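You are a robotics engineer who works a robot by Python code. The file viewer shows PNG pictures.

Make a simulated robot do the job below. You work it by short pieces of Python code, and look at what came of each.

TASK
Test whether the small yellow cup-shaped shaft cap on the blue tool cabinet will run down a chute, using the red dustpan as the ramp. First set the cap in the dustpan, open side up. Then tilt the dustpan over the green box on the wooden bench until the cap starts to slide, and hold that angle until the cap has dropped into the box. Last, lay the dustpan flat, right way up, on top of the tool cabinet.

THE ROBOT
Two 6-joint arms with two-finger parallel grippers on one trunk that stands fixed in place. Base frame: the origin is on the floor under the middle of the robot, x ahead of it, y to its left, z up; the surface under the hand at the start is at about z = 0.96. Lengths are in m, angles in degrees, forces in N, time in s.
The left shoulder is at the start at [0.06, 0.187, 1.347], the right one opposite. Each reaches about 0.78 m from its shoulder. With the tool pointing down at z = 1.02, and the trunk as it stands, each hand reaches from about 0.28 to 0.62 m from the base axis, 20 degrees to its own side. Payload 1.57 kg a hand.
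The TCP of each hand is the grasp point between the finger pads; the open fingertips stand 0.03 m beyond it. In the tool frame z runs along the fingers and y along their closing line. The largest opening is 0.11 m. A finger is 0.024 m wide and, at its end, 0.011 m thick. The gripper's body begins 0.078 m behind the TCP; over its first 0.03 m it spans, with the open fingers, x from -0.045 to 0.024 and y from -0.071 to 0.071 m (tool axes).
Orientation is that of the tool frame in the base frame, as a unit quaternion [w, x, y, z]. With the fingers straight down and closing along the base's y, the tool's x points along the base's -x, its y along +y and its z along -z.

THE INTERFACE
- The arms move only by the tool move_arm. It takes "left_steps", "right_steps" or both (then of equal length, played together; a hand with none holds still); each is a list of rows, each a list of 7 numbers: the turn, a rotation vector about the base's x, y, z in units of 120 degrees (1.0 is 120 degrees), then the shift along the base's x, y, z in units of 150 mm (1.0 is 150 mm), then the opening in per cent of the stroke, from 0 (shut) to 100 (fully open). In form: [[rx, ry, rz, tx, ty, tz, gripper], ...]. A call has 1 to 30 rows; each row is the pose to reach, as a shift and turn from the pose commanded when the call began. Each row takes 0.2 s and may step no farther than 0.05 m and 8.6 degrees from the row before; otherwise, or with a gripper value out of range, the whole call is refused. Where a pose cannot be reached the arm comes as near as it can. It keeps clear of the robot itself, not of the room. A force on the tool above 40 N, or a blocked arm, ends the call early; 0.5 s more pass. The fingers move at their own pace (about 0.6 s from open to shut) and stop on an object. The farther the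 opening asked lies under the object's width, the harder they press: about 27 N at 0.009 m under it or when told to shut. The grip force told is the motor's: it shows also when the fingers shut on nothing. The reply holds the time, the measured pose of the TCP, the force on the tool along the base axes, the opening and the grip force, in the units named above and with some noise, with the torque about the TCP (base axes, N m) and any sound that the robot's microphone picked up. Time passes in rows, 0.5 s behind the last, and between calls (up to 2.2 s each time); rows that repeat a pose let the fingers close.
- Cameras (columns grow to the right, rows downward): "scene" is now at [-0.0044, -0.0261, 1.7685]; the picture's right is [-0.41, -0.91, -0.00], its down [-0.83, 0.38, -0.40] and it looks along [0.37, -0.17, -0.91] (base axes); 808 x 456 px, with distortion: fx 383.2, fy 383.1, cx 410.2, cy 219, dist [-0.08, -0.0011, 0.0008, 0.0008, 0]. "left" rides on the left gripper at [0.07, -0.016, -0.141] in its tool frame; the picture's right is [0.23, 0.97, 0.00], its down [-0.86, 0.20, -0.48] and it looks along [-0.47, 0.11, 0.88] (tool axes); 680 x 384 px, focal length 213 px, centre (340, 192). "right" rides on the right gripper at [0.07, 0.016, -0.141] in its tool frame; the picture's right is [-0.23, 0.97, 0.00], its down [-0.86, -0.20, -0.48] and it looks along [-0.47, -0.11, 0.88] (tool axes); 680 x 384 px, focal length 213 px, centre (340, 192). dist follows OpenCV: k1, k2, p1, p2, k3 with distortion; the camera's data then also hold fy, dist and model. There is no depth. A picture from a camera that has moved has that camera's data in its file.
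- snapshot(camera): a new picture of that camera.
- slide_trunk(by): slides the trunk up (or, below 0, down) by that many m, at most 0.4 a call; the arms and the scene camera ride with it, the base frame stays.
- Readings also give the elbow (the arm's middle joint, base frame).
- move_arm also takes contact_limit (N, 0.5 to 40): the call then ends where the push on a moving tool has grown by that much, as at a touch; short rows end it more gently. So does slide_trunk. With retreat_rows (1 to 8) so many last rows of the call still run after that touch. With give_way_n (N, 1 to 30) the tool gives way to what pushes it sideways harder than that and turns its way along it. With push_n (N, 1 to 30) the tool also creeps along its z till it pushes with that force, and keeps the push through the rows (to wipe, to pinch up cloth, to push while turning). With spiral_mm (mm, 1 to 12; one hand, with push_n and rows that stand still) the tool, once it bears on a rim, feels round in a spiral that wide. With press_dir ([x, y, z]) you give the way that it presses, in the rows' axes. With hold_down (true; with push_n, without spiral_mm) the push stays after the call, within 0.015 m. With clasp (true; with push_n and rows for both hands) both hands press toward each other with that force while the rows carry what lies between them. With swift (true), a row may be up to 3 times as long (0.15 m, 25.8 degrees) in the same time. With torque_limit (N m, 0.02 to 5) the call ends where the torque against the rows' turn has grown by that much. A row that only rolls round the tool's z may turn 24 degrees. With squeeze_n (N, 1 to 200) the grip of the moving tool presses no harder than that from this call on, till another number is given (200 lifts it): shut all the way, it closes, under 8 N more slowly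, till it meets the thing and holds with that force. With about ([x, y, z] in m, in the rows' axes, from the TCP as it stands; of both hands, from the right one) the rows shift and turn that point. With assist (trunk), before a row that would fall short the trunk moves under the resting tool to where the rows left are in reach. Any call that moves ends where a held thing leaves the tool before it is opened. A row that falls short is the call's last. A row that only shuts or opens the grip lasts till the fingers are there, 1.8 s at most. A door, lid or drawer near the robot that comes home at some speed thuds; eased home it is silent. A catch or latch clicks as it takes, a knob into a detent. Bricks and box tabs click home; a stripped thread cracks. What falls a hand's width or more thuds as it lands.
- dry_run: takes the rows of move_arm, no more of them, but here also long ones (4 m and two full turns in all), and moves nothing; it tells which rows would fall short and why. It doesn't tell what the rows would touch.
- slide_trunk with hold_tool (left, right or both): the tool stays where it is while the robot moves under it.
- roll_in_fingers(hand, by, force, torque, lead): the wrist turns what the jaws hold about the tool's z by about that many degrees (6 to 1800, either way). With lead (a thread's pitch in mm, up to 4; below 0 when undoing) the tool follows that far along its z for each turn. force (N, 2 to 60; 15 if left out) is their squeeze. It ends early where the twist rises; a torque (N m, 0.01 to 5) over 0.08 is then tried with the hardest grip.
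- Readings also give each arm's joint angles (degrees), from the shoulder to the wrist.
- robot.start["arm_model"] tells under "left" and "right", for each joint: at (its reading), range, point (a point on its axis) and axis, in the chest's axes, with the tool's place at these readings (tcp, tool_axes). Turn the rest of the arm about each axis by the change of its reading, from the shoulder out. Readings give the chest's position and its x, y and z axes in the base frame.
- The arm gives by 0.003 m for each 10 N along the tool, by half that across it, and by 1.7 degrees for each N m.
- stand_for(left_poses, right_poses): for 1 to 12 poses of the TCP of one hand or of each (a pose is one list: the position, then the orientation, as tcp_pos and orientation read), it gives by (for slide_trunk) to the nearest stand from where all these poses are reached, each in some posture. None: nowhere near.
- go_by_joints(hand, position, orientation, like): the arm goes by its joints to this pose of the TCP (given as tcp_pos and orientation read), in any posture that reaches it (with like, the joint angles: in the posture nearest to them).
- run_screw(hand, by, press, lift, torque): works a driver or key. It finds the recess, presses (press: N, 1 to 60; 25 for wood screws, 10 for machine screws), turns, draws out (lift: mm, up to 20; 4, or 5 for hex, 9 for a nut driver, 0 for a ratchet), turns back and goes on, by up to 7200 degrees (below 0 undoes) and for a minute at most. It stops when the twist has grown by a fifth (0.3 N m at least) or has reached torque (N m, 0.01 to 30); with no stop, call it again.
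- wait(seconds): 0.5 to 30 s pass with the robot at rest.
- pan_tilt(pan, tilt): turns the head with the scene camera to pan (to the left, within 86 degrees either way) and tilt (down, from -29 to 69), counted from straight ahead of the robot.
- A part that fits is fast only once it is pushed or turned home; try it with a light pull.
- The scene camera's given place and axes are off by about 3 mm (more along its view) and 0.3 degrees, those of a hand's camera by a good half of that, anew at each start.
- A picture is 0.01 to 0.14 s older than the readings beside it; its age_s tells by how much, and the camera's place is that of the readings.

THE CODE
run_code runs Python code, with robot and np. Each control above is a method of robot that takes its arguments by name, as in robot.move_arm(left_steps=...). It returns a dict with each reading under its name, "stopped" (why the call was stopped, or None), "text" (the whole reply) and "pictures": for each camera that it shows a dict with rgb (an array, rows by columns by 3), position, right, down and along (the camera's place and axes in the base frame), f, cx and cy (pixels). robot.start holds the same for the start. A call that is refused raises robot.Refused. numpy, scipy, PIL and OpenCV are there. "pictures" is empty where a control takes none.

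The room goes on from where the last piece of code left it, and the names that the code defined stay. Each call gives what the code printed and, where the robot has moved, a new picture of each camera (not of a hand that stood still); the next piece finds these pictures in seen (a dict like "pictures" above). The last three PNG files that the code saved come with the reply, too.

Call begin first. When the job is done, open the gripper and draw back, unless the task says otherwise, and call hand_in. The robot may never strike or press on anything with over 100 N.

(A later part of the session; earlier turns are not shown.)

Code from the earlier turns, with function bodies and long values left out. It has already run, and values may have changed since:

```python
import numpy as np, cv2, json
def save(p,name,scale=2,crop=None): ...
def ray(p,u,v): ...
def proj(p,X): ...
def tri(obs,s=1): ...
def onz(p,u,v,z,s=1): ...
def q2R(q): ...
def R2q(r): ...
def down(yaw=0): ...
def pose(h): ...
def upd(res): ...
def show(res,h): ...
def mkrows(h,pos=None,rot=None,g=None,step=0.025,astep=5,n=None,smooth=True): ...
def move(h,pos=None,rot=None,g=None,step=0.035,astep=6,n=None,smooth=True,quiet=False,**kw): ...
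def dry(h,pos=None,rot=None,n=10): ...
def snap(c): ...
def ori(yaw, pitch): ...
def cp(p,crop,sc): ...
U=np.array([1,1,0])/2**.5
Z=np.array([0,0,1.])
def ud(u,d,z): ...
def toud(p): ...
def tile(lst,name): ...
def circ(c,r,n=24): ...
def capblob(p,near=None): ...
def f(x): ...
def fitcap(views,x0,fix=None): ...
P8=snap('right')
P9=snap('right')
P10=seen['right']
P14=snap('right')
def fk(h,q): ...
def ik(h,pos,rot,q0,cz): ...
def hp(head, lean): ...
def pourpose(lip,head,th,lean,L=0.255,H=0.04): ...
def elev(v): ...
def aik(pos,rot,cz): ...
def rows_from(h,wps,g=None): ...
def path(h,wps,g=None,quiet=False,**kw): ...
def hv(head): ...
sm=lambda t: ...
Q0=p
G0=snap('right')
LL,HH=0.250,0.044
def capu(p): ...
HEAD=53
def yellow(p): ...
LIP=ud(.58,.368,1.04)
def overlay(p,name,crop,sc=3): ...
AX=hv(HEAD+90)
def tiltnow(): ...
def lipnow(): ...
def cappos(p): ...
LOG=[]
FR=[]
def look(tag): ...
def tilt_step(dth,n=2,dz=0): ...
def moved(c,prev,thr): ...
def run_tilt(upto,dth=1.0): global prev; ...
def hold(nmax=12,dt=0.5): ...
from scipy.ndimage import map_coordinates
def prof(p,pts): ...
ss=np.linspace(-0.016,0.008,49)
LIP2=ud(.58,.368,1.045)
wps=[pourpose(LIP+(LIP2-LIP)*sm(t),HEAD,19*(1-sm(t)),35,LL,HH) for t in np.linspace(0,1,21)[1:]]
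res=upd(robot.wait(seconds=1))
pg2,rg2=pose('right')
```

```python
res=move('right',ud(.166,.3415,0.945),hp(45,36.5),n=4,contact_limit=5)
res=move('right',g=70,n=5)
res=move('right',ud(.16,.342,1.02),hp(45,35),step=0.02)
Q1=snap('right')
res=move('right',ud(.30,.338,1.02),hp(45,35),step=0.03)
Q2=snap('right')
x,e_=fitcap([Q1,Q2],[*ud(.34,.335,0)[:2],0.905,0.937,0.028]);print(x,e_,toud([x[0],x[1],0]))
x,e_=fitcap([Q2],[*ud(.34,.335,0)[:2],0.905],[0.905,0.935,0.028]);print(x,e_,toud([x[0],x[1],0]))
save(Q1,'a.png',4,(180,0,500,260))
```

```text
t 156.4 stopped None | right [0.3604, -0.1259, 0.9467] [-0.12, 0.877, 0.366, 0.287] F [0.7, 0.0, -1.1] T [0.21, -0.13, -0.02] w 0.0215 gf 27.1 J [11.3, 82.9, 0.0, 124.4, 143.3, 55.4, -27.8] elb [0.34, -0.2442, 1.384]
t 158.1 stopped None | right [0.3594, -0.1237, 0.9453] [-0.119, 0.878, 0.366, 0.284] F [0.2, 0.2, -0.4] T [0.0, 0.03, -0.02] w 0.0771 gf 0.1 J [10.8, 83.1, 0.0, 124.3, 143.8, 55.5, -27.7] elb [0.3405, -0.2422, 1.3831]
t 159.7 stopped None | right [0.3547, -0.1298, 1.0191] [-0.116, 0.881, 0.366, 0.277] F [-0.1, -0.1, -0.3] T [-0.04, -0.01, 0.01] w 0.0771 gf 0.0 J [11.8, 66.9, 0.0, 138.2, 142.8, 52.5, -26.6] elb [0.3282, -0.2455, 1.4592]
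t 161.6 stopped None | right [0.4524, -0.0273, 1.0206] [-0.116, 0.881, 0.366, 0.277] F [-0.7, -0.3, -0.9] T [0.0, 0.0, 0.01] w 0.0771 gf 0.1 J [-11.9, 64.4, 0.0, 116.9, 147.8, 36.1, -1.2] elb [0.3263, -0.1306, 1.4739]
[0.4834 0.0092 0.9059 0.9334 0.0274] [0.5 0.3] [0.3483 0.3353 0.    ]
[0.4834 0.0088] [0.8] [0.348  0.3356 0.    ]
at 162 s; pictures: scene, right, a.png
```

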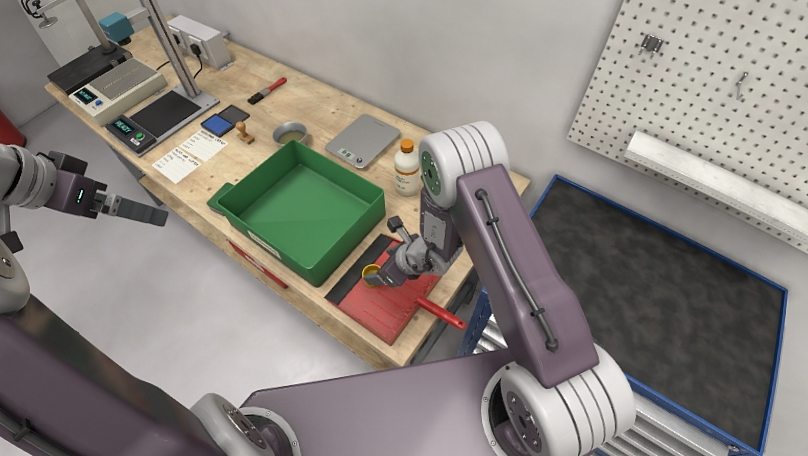

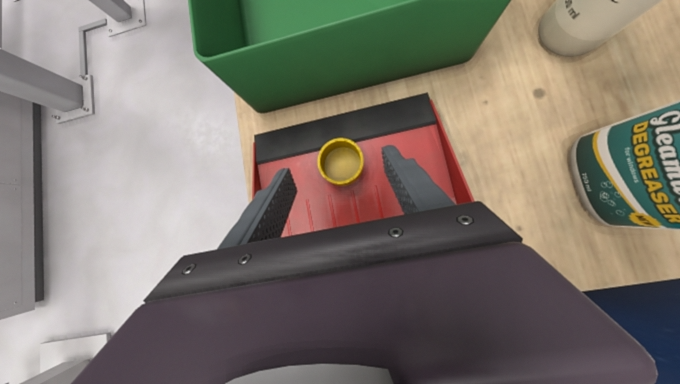

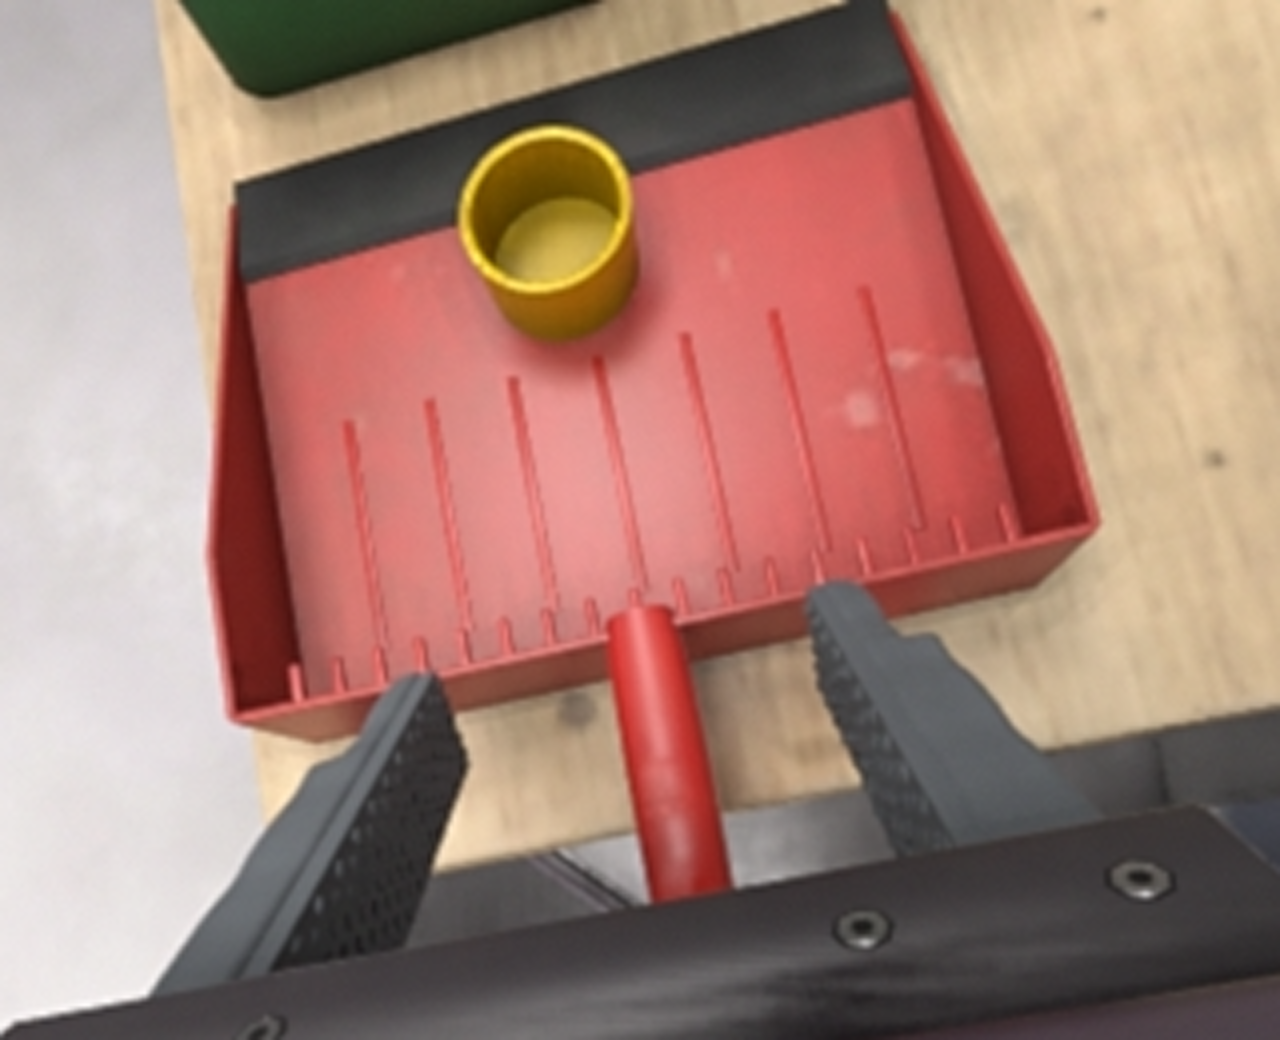

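```python
res=move('right',ud(.338,.3355,0.975),hp(45,35),step=0.02)
res=move('right',ud(.338,.3355,0.940),hp(45,35),step=0.008,contact_limit=3)
res=move('right',g=0,n=7,squeeze_n=12)
pc=pose('right')[0];print(toud(pc))
Q3=snap('right')
res=move('right',pc+[0,0,0.07],step=0.015)
```

```text
t 162.8 stopped None | right [0.4761, 0.004, 0.9753] [-0.114, 0.882, 0.363, 0.277] F [0.4, 0.4, -0.3] T [0.01, 0.0, 0.02] w 0.0771 gf 0.0 J [-16.3, 74.2, 0.0, 103.1, 149.7, 32.6, 2.4] elb [0.3316, -0.1093, 1.4257]
t 165.0 stopped None | right [0.4758, 0.0009, 0.9395] [-0.113, 0.88, 0.367, 0.278] F [-0.6, -0.3, -0.5] T [0.01, 0.02, 0.04] w 0.0771 gf 0.1 J [-15.9, 81.4, 0.0, 97.2, 150.3, 33.9, 0.6] elb [0.3392, -0.1079, 1.3887]
t 167.9 stopped None | right [0.4759, 0.0009, 0.9402] [-0.114, 0.881, 0.367, 0.277] F [-0.5, 0.0, 2.8] T [0.03, -0.05, -0.01] w 0.0532 gf 11.0 J [-15.7, 81.3, 0.0, 97.0, 149.5, 33.5, 1.3] elb [0.3375, -0.1123, 1.3911]
[0.3371 0.3359 0.9402]
t 170.2 stopped None | right [0.4751, 0.0015, 1.0093] [-0.114, 0.881, 0.367, 0.276] F [-0.9, -0.9, -0.8] T [0.01, -0.02, 0.0] w 0.0532 gf 10.9 J [-15.8, 67.5, 0.0, 108.5, 147.8, 31.4, 3.5] elb [0.3255, -0.1144, 1.4581]
at 170 s; pictures: scene, right
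```

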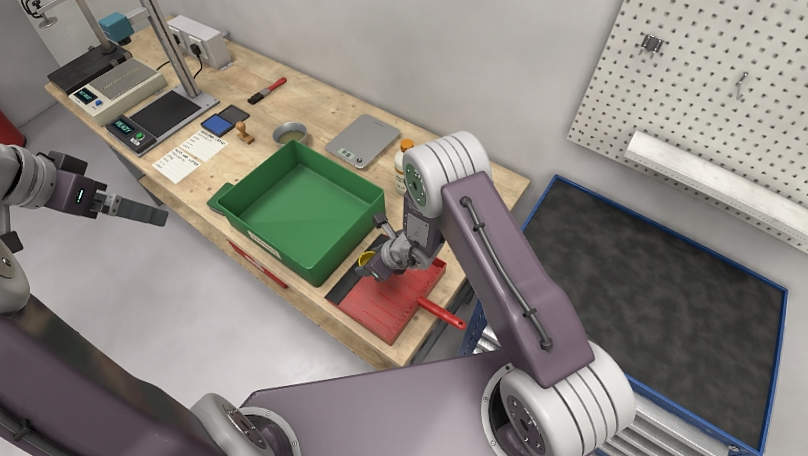

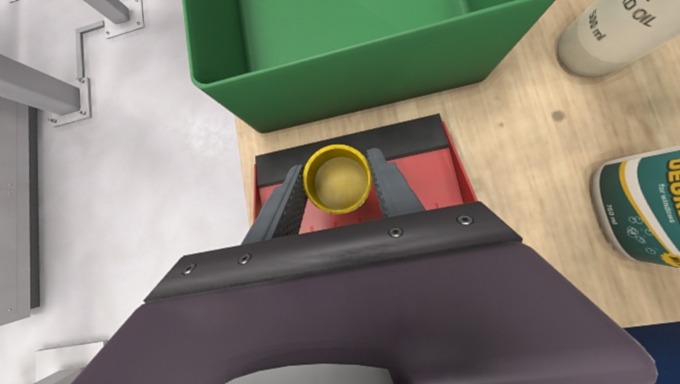

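```python
res=move('right',ud(.275,.342,0.985),hp(45,35),step=0.02)
res=move('right',ud(.255,.342,0.952),hp(45,35),step=0.012)
res=move('right',ud(.243,.342,0.947),hp(45,35),n=4)
res=move('right',ud(.243,.342,0.935),hp(45,35),n=10,smooth=False,contact_limit=2.5)
print(toud(pose('right')[0]))
res=move('right',g=70,n=5)
res=move('right',ud(.243,.342,1.0),hp(45,35),step=0.015)
res=move('right',ud(.16,.342,1.0),hp(45,35),g=50,step=0.025)
Q4=snap('right')
x,e_=fitcap([Q4],[*ud(.25,.34,0)[:2],0.905],[0.906,0.9335,0.0275]);print(x,e_,toud([x[0],x[1],0]))
save(Q4,'a.png',4,(180,0,500,260))
```

```text
t 171.7 stopped None | right [0.4367, -0.0467, 0.9856] [-0.117, 0.882, 0.362, 0.278] F [0.0, 0.2, -0.1] T [-0.03, 0.0, 0.0] w 0.0532 gf 10.9 J [-8.2, 71.6, 0.0, 116.6, 149.1, 42.1, -7.0] elb [0.3403, -0.1463, 1.4356]
t 173.4 stopped None | right [0.4222, -0.0626, 0.9515] [-0.115, 0.88, 0.366, 0.281] F [-0.5, 0.6, 0.0] T [0.0, 0.04, 0.01] w 0.0532 gf 11.2 J [-5.3, 78.7, 0.0, 114.5, 149.4, 46.2, -12.0] elb [0.3471, -0.1623, 1.4046]
t 174.5 stopped None | right [0.4132, -0.0705, 0.9466] [-0.115, 0.88, 0.366, 0.281] F [-0.3, -1.1, -0.7] T [0.01, 0.0, 0.0] w 0.0532 gf 10.8 J [-3.8, 79.9, 0.0, 115.4, 149.2, 47.8, -13.9] elb [0.345, -0.1695, 1.4002]
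t 176.8 stopped stopped in row 9 (right hand): the force on the tool changed by as much as was asked; the commanded pose now lies on the row's line, as far along as the tool got | right [0.4132, -0.0702, 0.9391] [-0.114, 0.882, 0.365, 0.276] F [-0.6, 0.0, -0.4] T [0.02, 0.01, 0.02] w 0.0532 gf 10.8 J [-4.2, 81.1, 0.0, 114.0, 149.6, 47.2, -13.4] elb [0.346, -0.1678, 1.3915]
   >> stopped in row 9 (right hand): the force on the tool changed by as much as was asked; the commanded pose now lies on the row's line, as far along as the tool got
[0.2425 0.3418 0.9391]
t 178.4 stopped None | right [0.413, -0.0704, 0.9394] [-0.115, 0.882, 0.365, 0.275] F [-0.2, 0.2, 0.4] T [-0.02, -0.01, -0.01] w 0.077 gf 0.0 J [-4.2, 81.0, 0.0, 114.0, 149.6, 47.1, -13.4] elb [0.346, -0.1678, 1.3915]
t 180.1 stopped None | right [0.4136, -0.0699, 1.0003] [-0.114, 0.882, 0.365, 0.275] F [0.1, -0.2, 0.7] T [-0.02, 0.02, -0.01] w 0.077 gf 0.1 J [-4.3, 68.5, 0.0, 124.1, 148.5, 45.0, -11.7] elb [0.3349, -0.1638, 1.4542]
t 181.7 stopped None | right [0.355, -0.1289, 1.0005] [-0.115, 0.881, 0.363, 0.281] F [0.1, 1.0, 0.2] T [-0.01, -0.01, 0.0] w 0.0571 gf 0.1 J [11.8, 71.6, 0.0, 135.0, 143.4, 54.2, -27.6] elb [0.3353, -0.2453, 1.4404]
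[ 0.4189 -0.0614] [2.3] [0.2528 0.3396 0.    ]
at 182 s; pictures: scene, right, a.png
```

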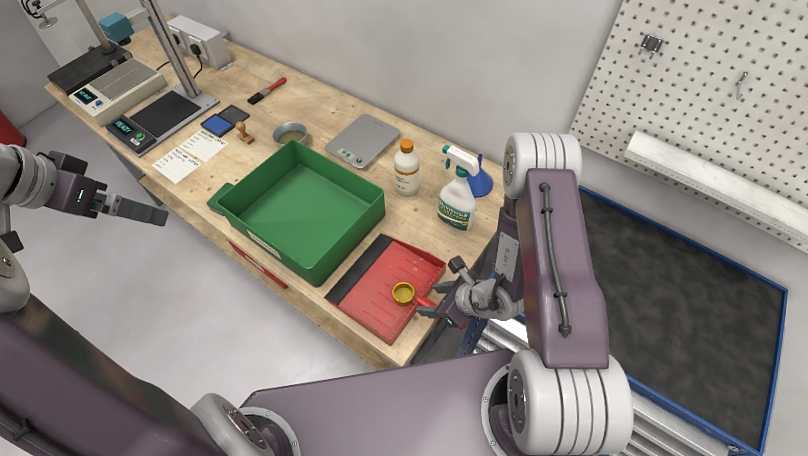

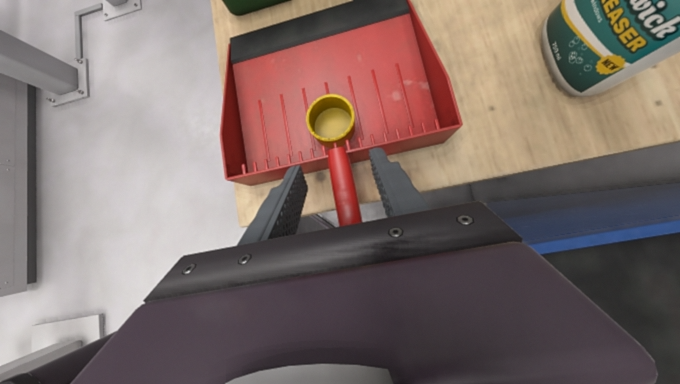

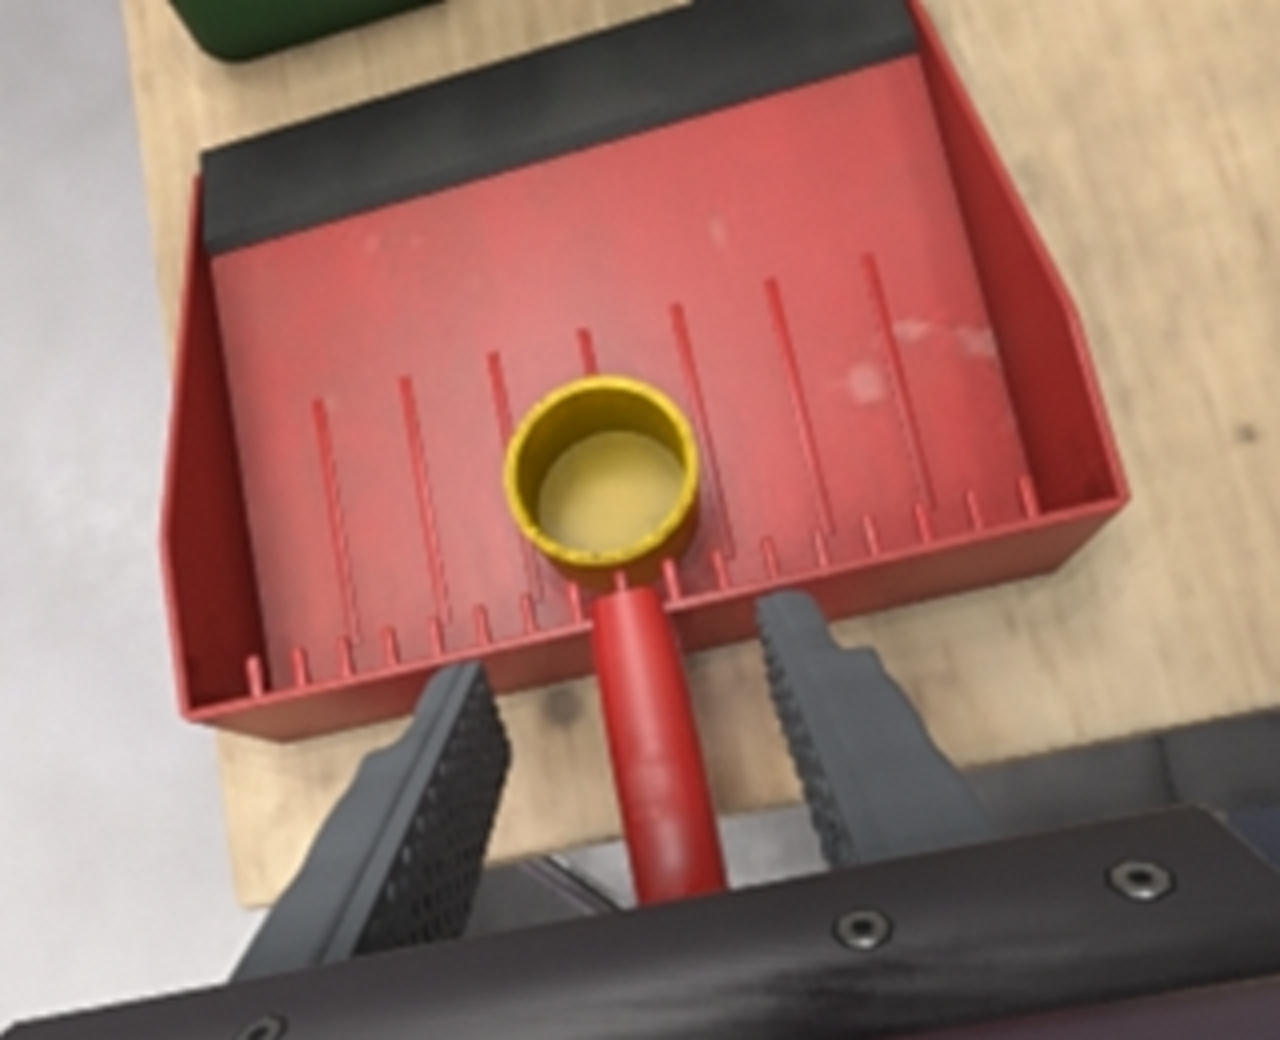

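```python
import math
def sim(v0,th,h=0.0028,w=0.004,mul=0.296,tc=0.006):
    mu=0.296;r=.0275;hc=.0103;k2=.019**2;dt=4e-5
    gx=9.81*math.sin(math.radians(th));gz=-9.81*math.cos(math.radians(th))
    x=-r-0.0005;z=hc;a=0;vx=v0;vz=0;om=0;K=0.5/tc**2;C=0.7/tc
    L=math.hypot(w,h);sl=(h+.003)/.04
    for i in range(int(0.9/dt)):
        c,s_=math.cos(a),math.sin(a);cons=[]
        for sx in (-r,r):
            px=sx*c+hc*s_;pz=sx*s_-hc*c;X=x+px;Zz=z+pz
            if X<w and Zz<0: cons.append((px,pz,0,1,-Zz,mu))
            if 0<X:
                d1=(h*X-w*Zz)/L;d2=(h-sl*(X-w)-Zz)
                if d1>0 and d2>0 and X<.044:
                    cons.append((px,pz,-h/L,w/L,d1,mul) if d1<d2 else (px,pz,sl,1,d2,mul))
        px=w-x;pz=h-z;bx=px*c+pz*s_;bz=-px*s_+pz*c
        if abs(bx)<r and 0<bz+hc<r-bx: cons.append((px,pz,-s_,c,bz+hc,mul))
        fx_=gx;fz=gz;t=0
        for px,pz,nx,nz,d,m_ in cons:
            ux=vx-om*pz;uz=vz+om*px;N=max(0,K*d-C*(ux*nx+uz*nz));vt=ux*nz-uz*nx
            F=-m_*N*max(-1,min(1,vt/0.004));Fx=N*nx+F*nz;Fz=N*nz-F*nx
            fx_+=Fx;fz+=Fz;t+=px*Fz-pz*Fx
        vx+=fx_*dt;vz+=fz*dt;om+=t/k2*dt;x+=vx*dt;z+=vz*dt;a+=om*dt
        if x>0.03: return 'over v=%.2f'%vx
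        if i*dt>0.05 and vx<0.005: return 'stop x=%.0f'%(x*1000)
    return 'slow'
def run(thf,rate=9,s0=0.090):
    t=0;s_=0;v=0;dt=1e-3;th=16.5
    while s_<s0:
        th=min(thf,th+rate*dt);v+=9.81*(math.sin(math.radians(th))-.296*math.cos(math.radians(th)))*dt;s_+=v*dt
    return v
for thf in (19,19.5,20,20.5,21,22,23):
    v=run(thf);print(thf,round(v,3),[sim(v,thf,h=h_,mul=m_) for h_,m_ in ((.002,.296),(.003,.296),(.002,.6),(.003,.6))])
```

```text
19 0.282 ['over v=0.37', 'over v=0.35', 'stop x=-24', 'stop x=-26']
19.5 0.307 ['over v=0.40', 'over v=0.35', 'stop x=-21', 'stop x=-26']
20 0.328 ['over v=0.43', 'over v=0.37', 'stop x=-18', 'stop x=-26']
20.5 0.347 ['over v=0.46', 'over v=0.38', 'stop x=-15', 'stop x=-26']
21 0.362 ['over v=0.48', 'over v=0.40', 'stop x=-12', 'stop x=-26']
22 0.383 ['over v=0.51', 'over v=0.44', 'stop x=-7', 'stop x=-25']
23 0.389 ['over v=0.53', 'over v=0.46', 'stop x=-4', 'stop x=-25']
at 182 s; pictures: none, as the robot has not moved
```

```python
res=move('right',ud(.169,.3425,.943),hp(45,35),step=0.008,contact_limit=4)
assert res['stopped'] is None
res=move('right',g=0,n=6,squeeze_n=200)
res=upd(robot.wait(seconds=1));show(res,'right')
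G0=snap('right');pg,rg=pose('right');print(toud(pg),np.degrees((rg*hp(45,35).inv()).as_rotvec()))
lip_tool=rg.inv().apply(ud(.4157,.3425,.9)-pg);n_tool=rg.inv().apply(Z);f_tool=rg.inv().apply(U)
LL=0.4157-toud(pg)[0];HH=pg[2]-0.9;print(LL,HH)
look('grip')
res=move('right',ud(.170,.343,1.09),hp(45,35),step=0.012);look('up')
res=move('right',*pourpose(LIP,HEAD,0,35,LL,HH),n=25);look('over')
tile([(G0,(180,0,500,240),2),(FR[-1],(180,0,500,240),2)],'a.png')
```

```text
t 184.8 stopped None | right [0.3615, -0.1219, 0.9428] [-0.116, 0.881, 0.363, 0.28] F [0.1, 0.3, -0.9] T [0.05, -0.01, 0.04] w 0.0547 gf 0.1 J [9.6, 83.2, 0.0, 123.6, 144.9, 54.8, -26.7] elb [0.3421, -0.2375, 1.3802]
t 186.9 stopped None | right [0.3618, -0.1215, 0.9427] [-0.115, 0.881, 0.365, 0.279] F [0.2, -0.6, -0.4] T [0.0, -0.05, -0.05] w 0.0219 gf 26.5 J [9.5, 83.1, 0.0, 123.5, 144.8, 54.5, -26.6] elb [0.3437, -0.2365, 1.3815]
t 187.9 stopped None | right [0.3618, -0.1215, 0.9427] [-0.115, 0.881, 0.365, 0.279] F [-0.9, -0.3, 0.3] T [-0.01, -0.04, -0.01] w 0.0219 gf 27.2 J [9.5, 83.1, 0.0, 123.5, 144.8, 54.5, -26.6] elb [0.3437, -0.2365, 1.3815]
[0.1699 0.3417 0.9427] [ 0.04260071 -0.12684732 -0.0101427 ]
0.24580000000000002 0.04269999999999996
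grip (187.9, -0.0, (np.float64(245.5), np.float64(264.2), 2609)) [0.4157 0.3425 0.9   ] 0.3
t 192.0 stopped None | right [0.3633, -0.1219, 1.0916] [-0.115, 0.882, 0.365, 0.275] F [-0.4, -0.4, -1.8] T [-0.22, 0.2, 0.02] w 0.0219 gf 26.6 J [9.3, 49.0, 0.0, 145.4, 138.7, 44.5, -16.8] elb [0.2922, -0.227, 1.5435]
up (192.0, 0.44, (np.float64(246.6), np.float64(258.5), 2747)) [0.4161 0.3437 1.047 ] -1.8
t 197.5 stopped None | right [0.5219, -0.0461, 1.0818] [-0.133, 0.854, 0.425, 0.27] F [-0.1, -0.6, -3.1] T [-0.25, 0.15, 0.04] w 0.0219 gf 26.8 J [-4.4, 57.5, 0.0, 102.3, 100.4, 25.8, 35.7] elb [0.3173, -0.1687, 1.5043]
over (197.5, 0.1, (np.float64(246.4), np.float64(258.4), 2675)) [0.5799 0.3687 1.0387] -3.1
at 197 s; pictures: scene, right, a.png
```

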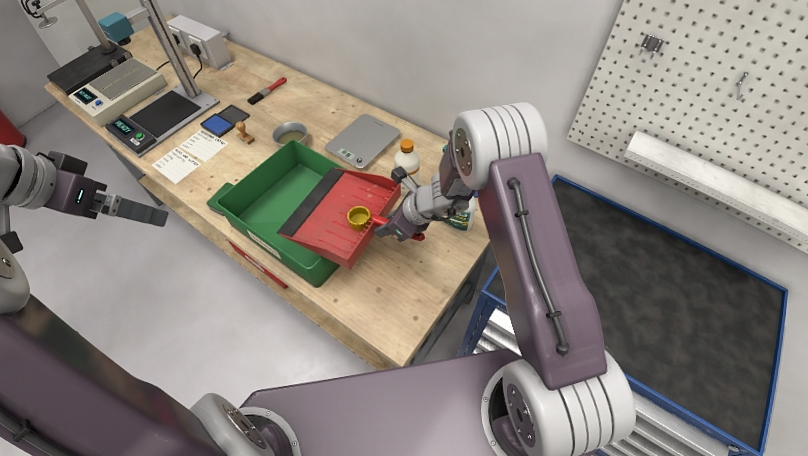

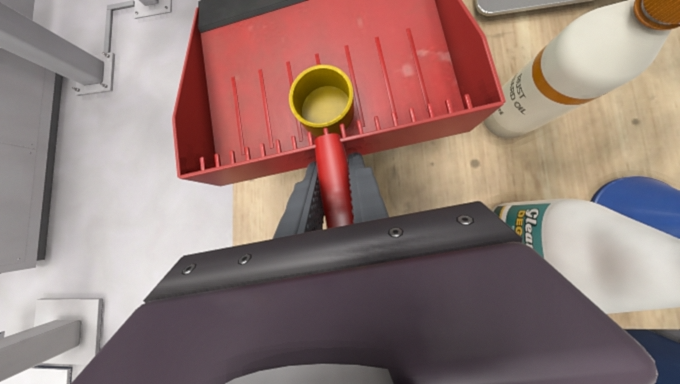

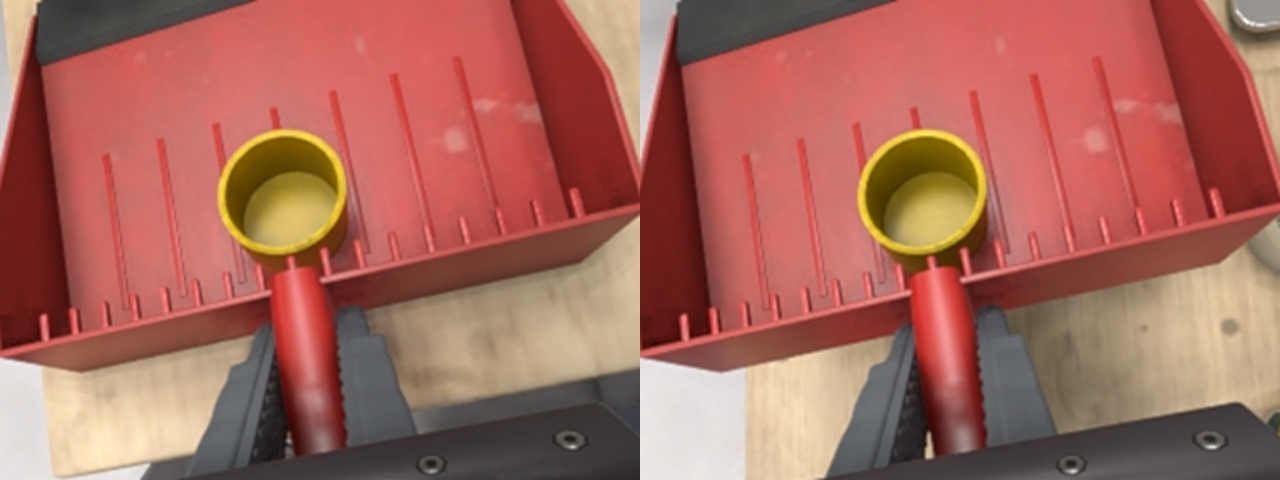

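```python
p_,r_=pose('right')
rows=[[*(AX*12*sm(t)/120),0,0,-0.010*sm(t)/.15,0] for t in np.linspace(0,1,21)[1:]]
res=upd(robot.move_arm(right_steps=[[float(x) for x in r] for r in rows],about=[float(x) for x in r_.apply(lip_tool)]));show(res,'right')
res=upd(robot.wait(seconds=1));c=look('12deg');F12=FR[-1]
if c is not None and c[0]<252:
    res=tilt_step(19.8-tiltnow(),n=5);show(res,'right');look('ramp');SC=[snap('scene')]
    for i in range(4):
        res=upd(robot.wait(seconds=0.5));show(res,'right');look('hold');SC.append(snap('scene'))
    tile([(x,(210,130,400,290),2) for x in SC[:4]],'a.png')
    save(snap('left'),'b.png',4,(120,20,430,230))
```

```text
t 201.7 stopped None | right [0.5302, -0.0357, 1.1203] [-0.088, 0.876, 0.438, 0.18] F [0.6, -0.2, -2.9] T [-0.21, 0.14, 0.03] w 0.0219 gf 27.4 J [-10.3, 51.7, 0.0, 93.1, 42.5, 23.3, 99.4] elb [0.2989, -0.1444, 1.5301]
12deg (202.7, 11.69, (np.float64(248.3), np.float64(258.5), 3448)) [0.5795 0.3678 1.0287] -2.8
t 204.1 stopped None | right [0.5396, -0.0237, 1.1518] [-0.06, 0.886, 0.445, 0.12] F [-0.3, -0.2, -3.5] T [-0.21, 0.15, 0.01] w 0.0219 gf 27.0 J [-14.2, 51.5, 0.0, 80.7, 16.1, 36.8, 129.0] elb [0.2958, -0.1275, 1.5311]
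ramp (204.1, 19.71, (np.float64(297.3), np.float64(307.7), 3777)) [0.5796 0.3676 1.0287] -3.5
t 204.6 stopped None | right [0.5396, -0.0241, 1.1521] [-0.06, 0.885, 0.445, 0.121] F [-0.3, -0.2, -2.7] T [-0.16, 0.16, 0.0] w 0.0219 gf 27.0 J [-14.2, 51.5, 0.0, 80.7, 16.1, 36.7, 128.9] elb [0.2958, -0.1275, 1.5311]
hold (204.6, 19.59, (nan, np.float64(349.2), 2329)) [0.5796 0.3678 1.0295] -2.7
t 205.1 stopped None | right [0.5405, -0.0231, 1.1544] [-0.058, 0.886, 0.445, 0.117] F [-0.1, -0.1, -2.1] T [-0.18, 0.14, -0.02] w 0.0219 gf 27.3 J [-14.4, 51.8, 0.0, 79.5, 15.2, 37.9, 130.1] elb [0.2969, -0.1256, 1.533]
hold (205.1, 20.11, (nan, np.float64(349.2), 2322)) [0.5798 0.3681 1.0298] -2.1
t 205.6 stopped None | right [0.5405, -0.0232, 1.1544] [-0.058, 0.886, 0.445, 0.117] F [1.1, -0.7, -2.9] T [-0.21, 0.16, 0.0] w 0.0219 gf 27.4 J [-14.4, 51.8, 0.0, 79.5, 15.2, 37.9, 130.1] elb [0.2969, -0.1256, 1.533]
hold (205.6, 20.11, (nan, np.float64(349.2), 2326)) [0.5797 0.3681 1.0298] -2.9
t 206.2 stopped None | right [0.5404, -0.0232, 1.1544] [-0.058, 0.886, 0.445, 0.117] F [0.1, -0.3, -3.1] T [-0.22, 0.17, -0.01] w 0.0219 gf 26.7 J [-14.4, 51.8, 0.0, 79.5, 15.2, 37.9, 130.0] elb [0.2969, -0.1256, 1.533]
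hold (206.2, 20.11, (nan, np.float64(349.2), 2330)) [0.5797 0.3681 1.0298] -3.1
at 206 s; pictures: scene, right, a.png, b.png
```

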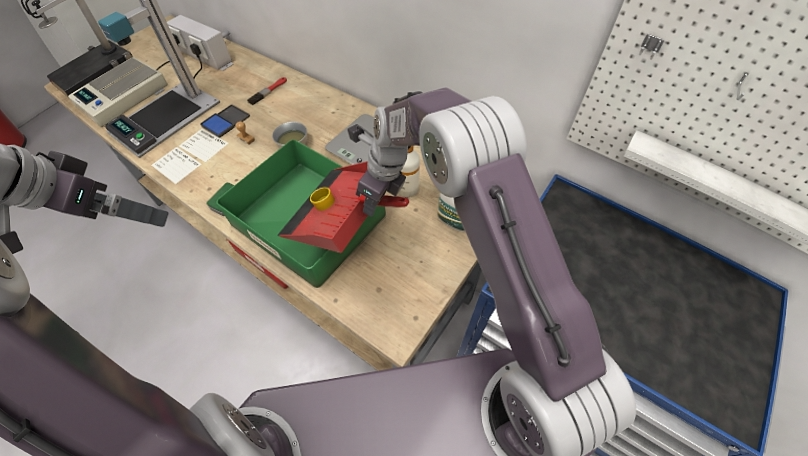

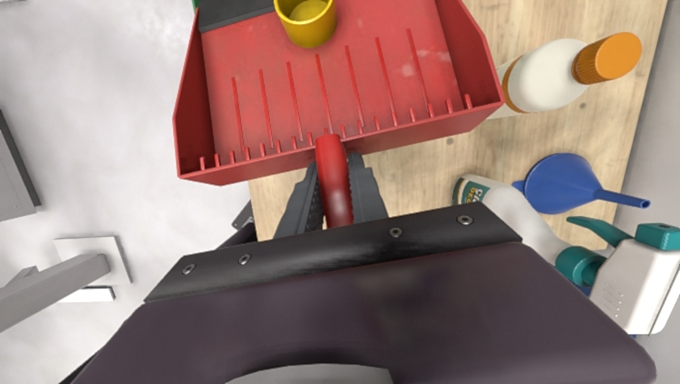

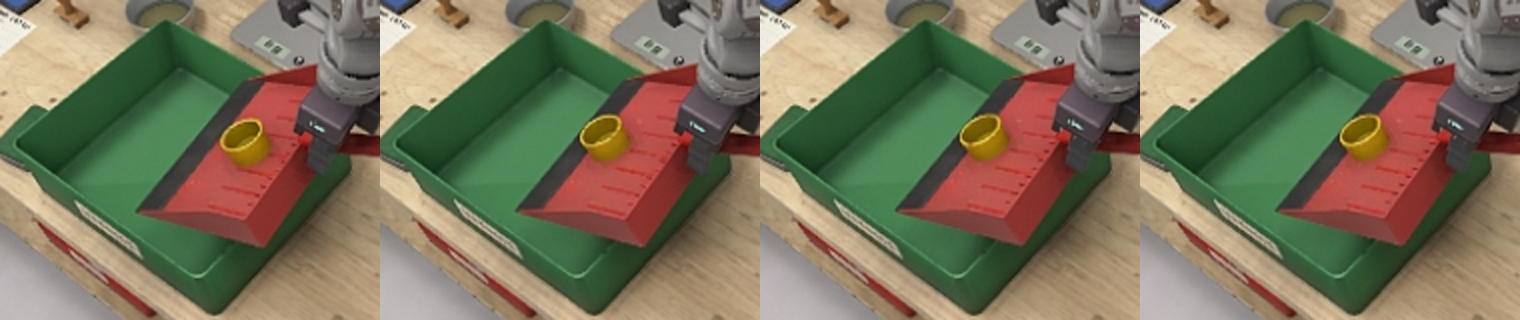

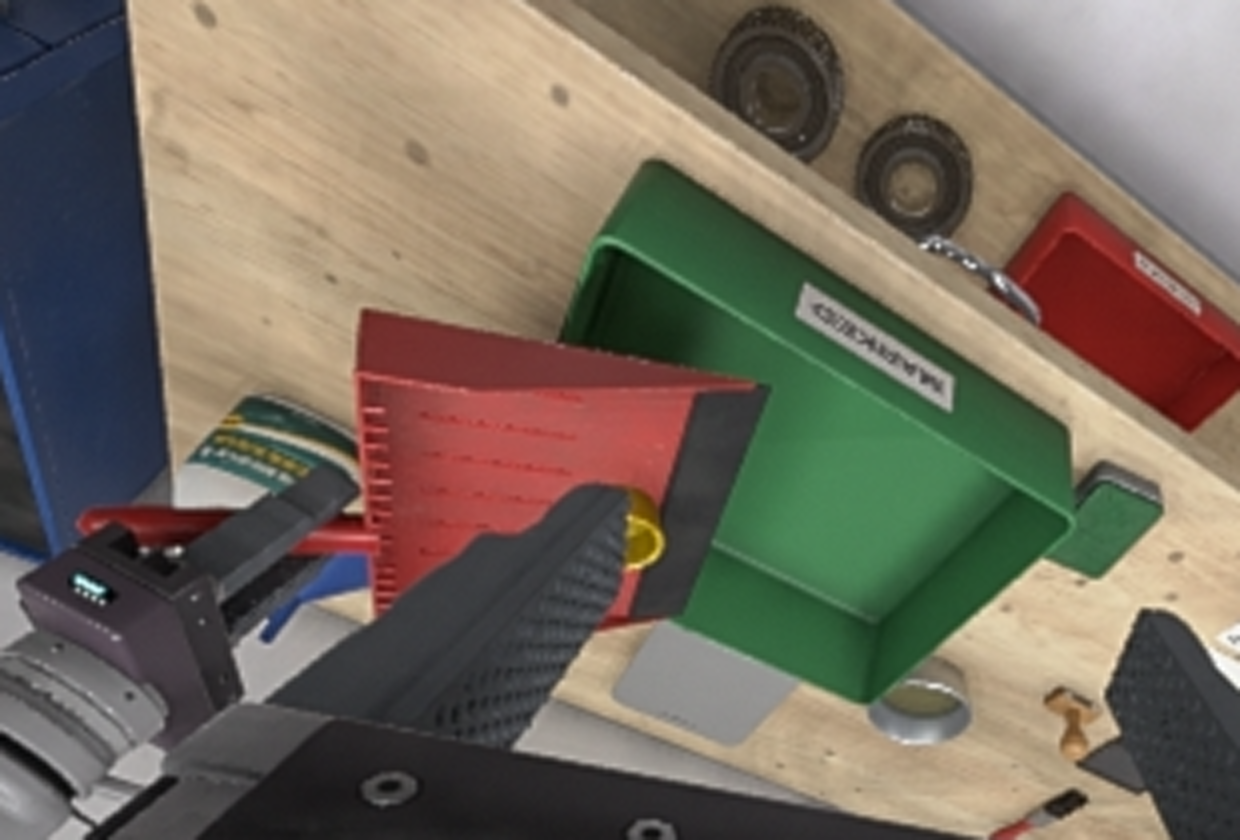

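```python
p_,r_=pose('right');th=tiltnow()
rows=[[*(-AX*th*sm(t)/120),0,0,0.016*min(1,2*sm(t))/.15,0] for t in np.linspace(0,1,31)[1:]]
res=upd(robot.move_arm(right_steps=[[float(x) for x in r] for r in rows],about=[float(x) for x in r_.apply(lip_tool)]));show(res,'right');look('level')
res=move('right',ud(.171,.342,1.09),hp(45,35),n=22);look('back')
res=move('right',ud(.170,.342,0.96),hp(45,35),step=0.012);look('low');Flow=FR[-1]
res=move('right',ud(.170,.342,0.938),hp(45,35),n=14,smooth=False,contact_limit=3)
res=upd(robot.wait(seconds=1));show(res,'right');look('down')
print(toud(pose('right')[0]))
tile([(G0,(180,0,500,240),2),(Flow,(180,0,500,240),2)],'a.png')
```

```text
t 212.2 stopped None | right [0.5223, -0.047, 1.0876] [-0.134, 0.853, 0.426, 0.269] F [0.1, 0.5, -3.4] T [-0.22, 0.14, 0.02] w 0.0219 gf 27.4 J [-4.3, 56.3, 0.0, 102.5, 98.0, 25.7, 38.1] elb [0.3156, -0.1701, 1.507]
level (212.2, 0.13, (nan, np.float64(347.0), 2422)) [0.5794 0.3688 1.0443] -3.4
t 217.0 stopped None | right [0.3635, -0.1213, 1.0892] [-0.116, 0.881, 0.365, 0.279] F [0.4, 0.8, -2.3] T [-0.21, 0.19, 0.01] w 0.0219 gf 26.9 J [9.4, 49.5, 0.0, 145.6, 138.8, 45.5, -17.3] elb [0.2968, -0.2251, 1.5422]
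back (217.0, -0.04, (nan, np.float64(345.8), 2459)) [0.4171 0.3433 1.0467] -2.3
t 220.7 stopped None | right [0.3606, -0.1219, 0.9597] [-0.116, 0.881, 0.365, 0.278] F [-0.7, -0.2, -2.9] T [-0.21, 0.21, 0.05] w 0.0219 gf 27.0 J [9.7, 79.6, 0.0, 127.1, 144.7, 54.6, -26.7] elb [0.3425, -0.2354, 1.3969]
low (220.7, 0.06, (nan, np.float64(345.8), 2462)) [0.4145 0.3416 0.9167] -2.9
t 223.9 stopped stopped in row 13 (right hand): the force on the tool changed by as much as was asked; the commanded pose now lies on the row's line, as far along as the tool got | right [0.3641, -0.1238, 0.9415] [-0.119, 0.878, 0.365, 0.286] F [-0.2, 0.6, -1.3] T [0.04, 0.0, 0.06] w 0.0219 gf 27.1 J [10.4, 83.5, 0.0, 123.3, 143.7, 55.1, -27.0] elb [0.3433, -0.2386, 1.3792]
   >> stopped in row 13 (right hand): the force on the tool changed by as much as was asked; the commanded pose now lies on the row's line, as far along as the tool got
t 224.9 stopped None | right [0.364, -0.1239, 0.9418] [-0.119, 0.878, 0.366, 0.284] F [0.4, 0.1, -1.2] T [0.25, -0.06, -0.04] w 0.0219 gf 27.0 J [10.3, 83.4, 0.0, 123.4, 143.8, 55.0, -27.0] elb [0.3433, -0.2386, 1.3792]
down (224.9, -0.75, (nan, np.float64(347.0), 2358)) [0.4161 0.3444 0.9023] -1.2
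[0.1698 0.345  0.9418]
at 225 s; pictures: scene, right, a.png
```

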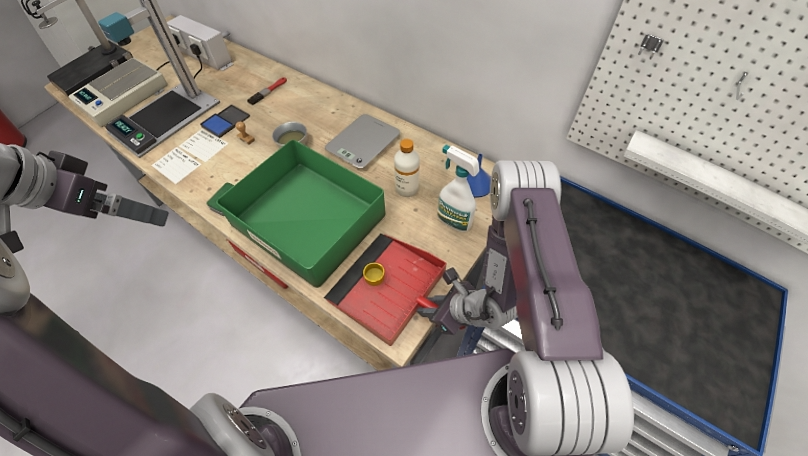

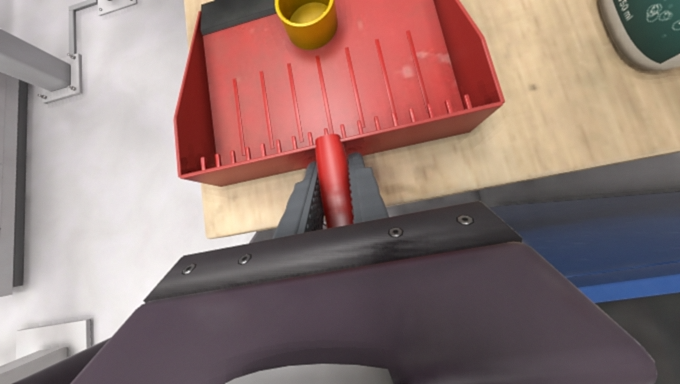

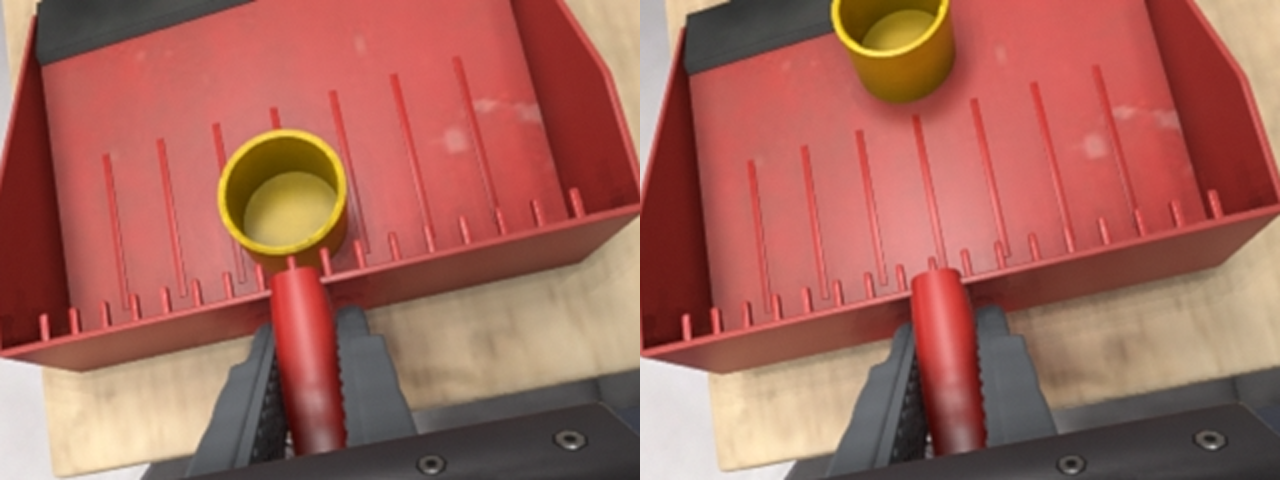

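```python
res=move('right',g=70,n=5)
res=move('right',ud(.16,.344,1.02),hp(45,35),step=0.02)
Q1=snap('right')
res=move('right',ud(.31,.342,1.02),hp(45,35),step=0.03)
Q2=snap('right')
res=move('right',ud(.338,.342,0.985),hp(45,35),step=0.02)
Q3=snap('right')
x,e_=fitcap([Q1,Q2,Q3],[*ud(.34,.34,0)[:2],0.905,0.937,0.028]);print(x,e_,toud([x[0],x[1],0]));capx=toud([x[0],x[1],0])
ss=np.linspace(.36,.39,31);print((ss*1000).round())
for p in (Q2,Q3):
  for ds in ((.26,.29),(.40,.43)):
    pr=np.mean([prof(p,np.array([ud(x,d_,.906) for x in ss])) for d_ in np.linspace(*ds,15)],0);print(pr[:,0].round().astype(int))
save(Q3,'a.png',5,(220,60,470,240))
```

```text
t 226.4 stopped None | right [0.3635, -0.1213, 0.9426] [-0.113, 0.882, 0.364, 0.278] F [-0.7, -0.8, 0.1] T [-0.01, 0.01, 0.0] w 0.0773 gf 0.2 J [9.1, 82.8, 0.0, 123.8, 145.4, 54.6, -26.6] elb [0.3449, -0.2341, 1.3841]
t 228.0 stopped None | right [0.3549, -0.1313, 1.0211] [-0.115, 0.88, 0.367, 0.277] F [0.2, -0.3, -0.1] T [0.01, 0.01, 0.01] w 0.0773 gf 0.1 J [12.0, 66.5, 0.0, 138.4, 142.7, 52.3, -26.8] elb [0.3287, -0.2455, 1.4623]
t 230.5 stopped None | right [0.4619, -0.0214, 1.0186] [-0.116, 0.882, 0.362, 0.279] F [0.4, -0.7, 0.2] T [-0.01, -0.02, -0.02] w 0.0773 gf 0.0 J [-12.3, 65.2, 0.0, 114.4, 147.0, 34.9, 0.7] elb [0.3261, -0.1288, 1.467]
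t 231.6 stopped None | right [0.4806, -0.0024, 0.9855] [-0.114, 0.881, 0.367, 0.277] F [-0.4, 0.1, -0.2] T [0.05, -0.03, 0.0] w 0.0773 gf 0.1 J [-14.9, 72.4, 0.0, 103.8, 146.8, 31.6, 3.5] elb [0.336, -0.1136, 1.4349]
[0.4863 0.003  0.9108 0.9372 0.0273] [0.4 0.6 0.5] [0.346  0.3417 0.    ]
[360. 361. 362. 363. 364. 365. 366. 367. 368. 369. 370. 371. 372. 373. 374. 375. 376. 377. 378. 379. 380. 381. 382. 383. 384. 385. 386. 387. 388. 389. 390.]
[160 164 166 168 169 171 173 175 179 184 190 193 184 153 109  77  64  62  66  72  75  76  76  76  75  74  73  72  71  70  69]
[160 161 163 165 167 169 172 176 180 186 190 186 166 123  85  65  59  59  63  67  68  68  67  67  66  66  65  64  64  63  63]
[ 88  92  95  96  96  97 101 105 107 107 107 109 107  95  79  72  72  75  79  83  85  86  86  86  84  80  74  70  69  68  67]
[132 133 135 136 139 145 153 160 164 165 165 160 139 100  75  67  65  66  71  72  71  70  70  69  67  66  64  63  62  61  60]
at 232 s; pictures: scene, right, a.png
```

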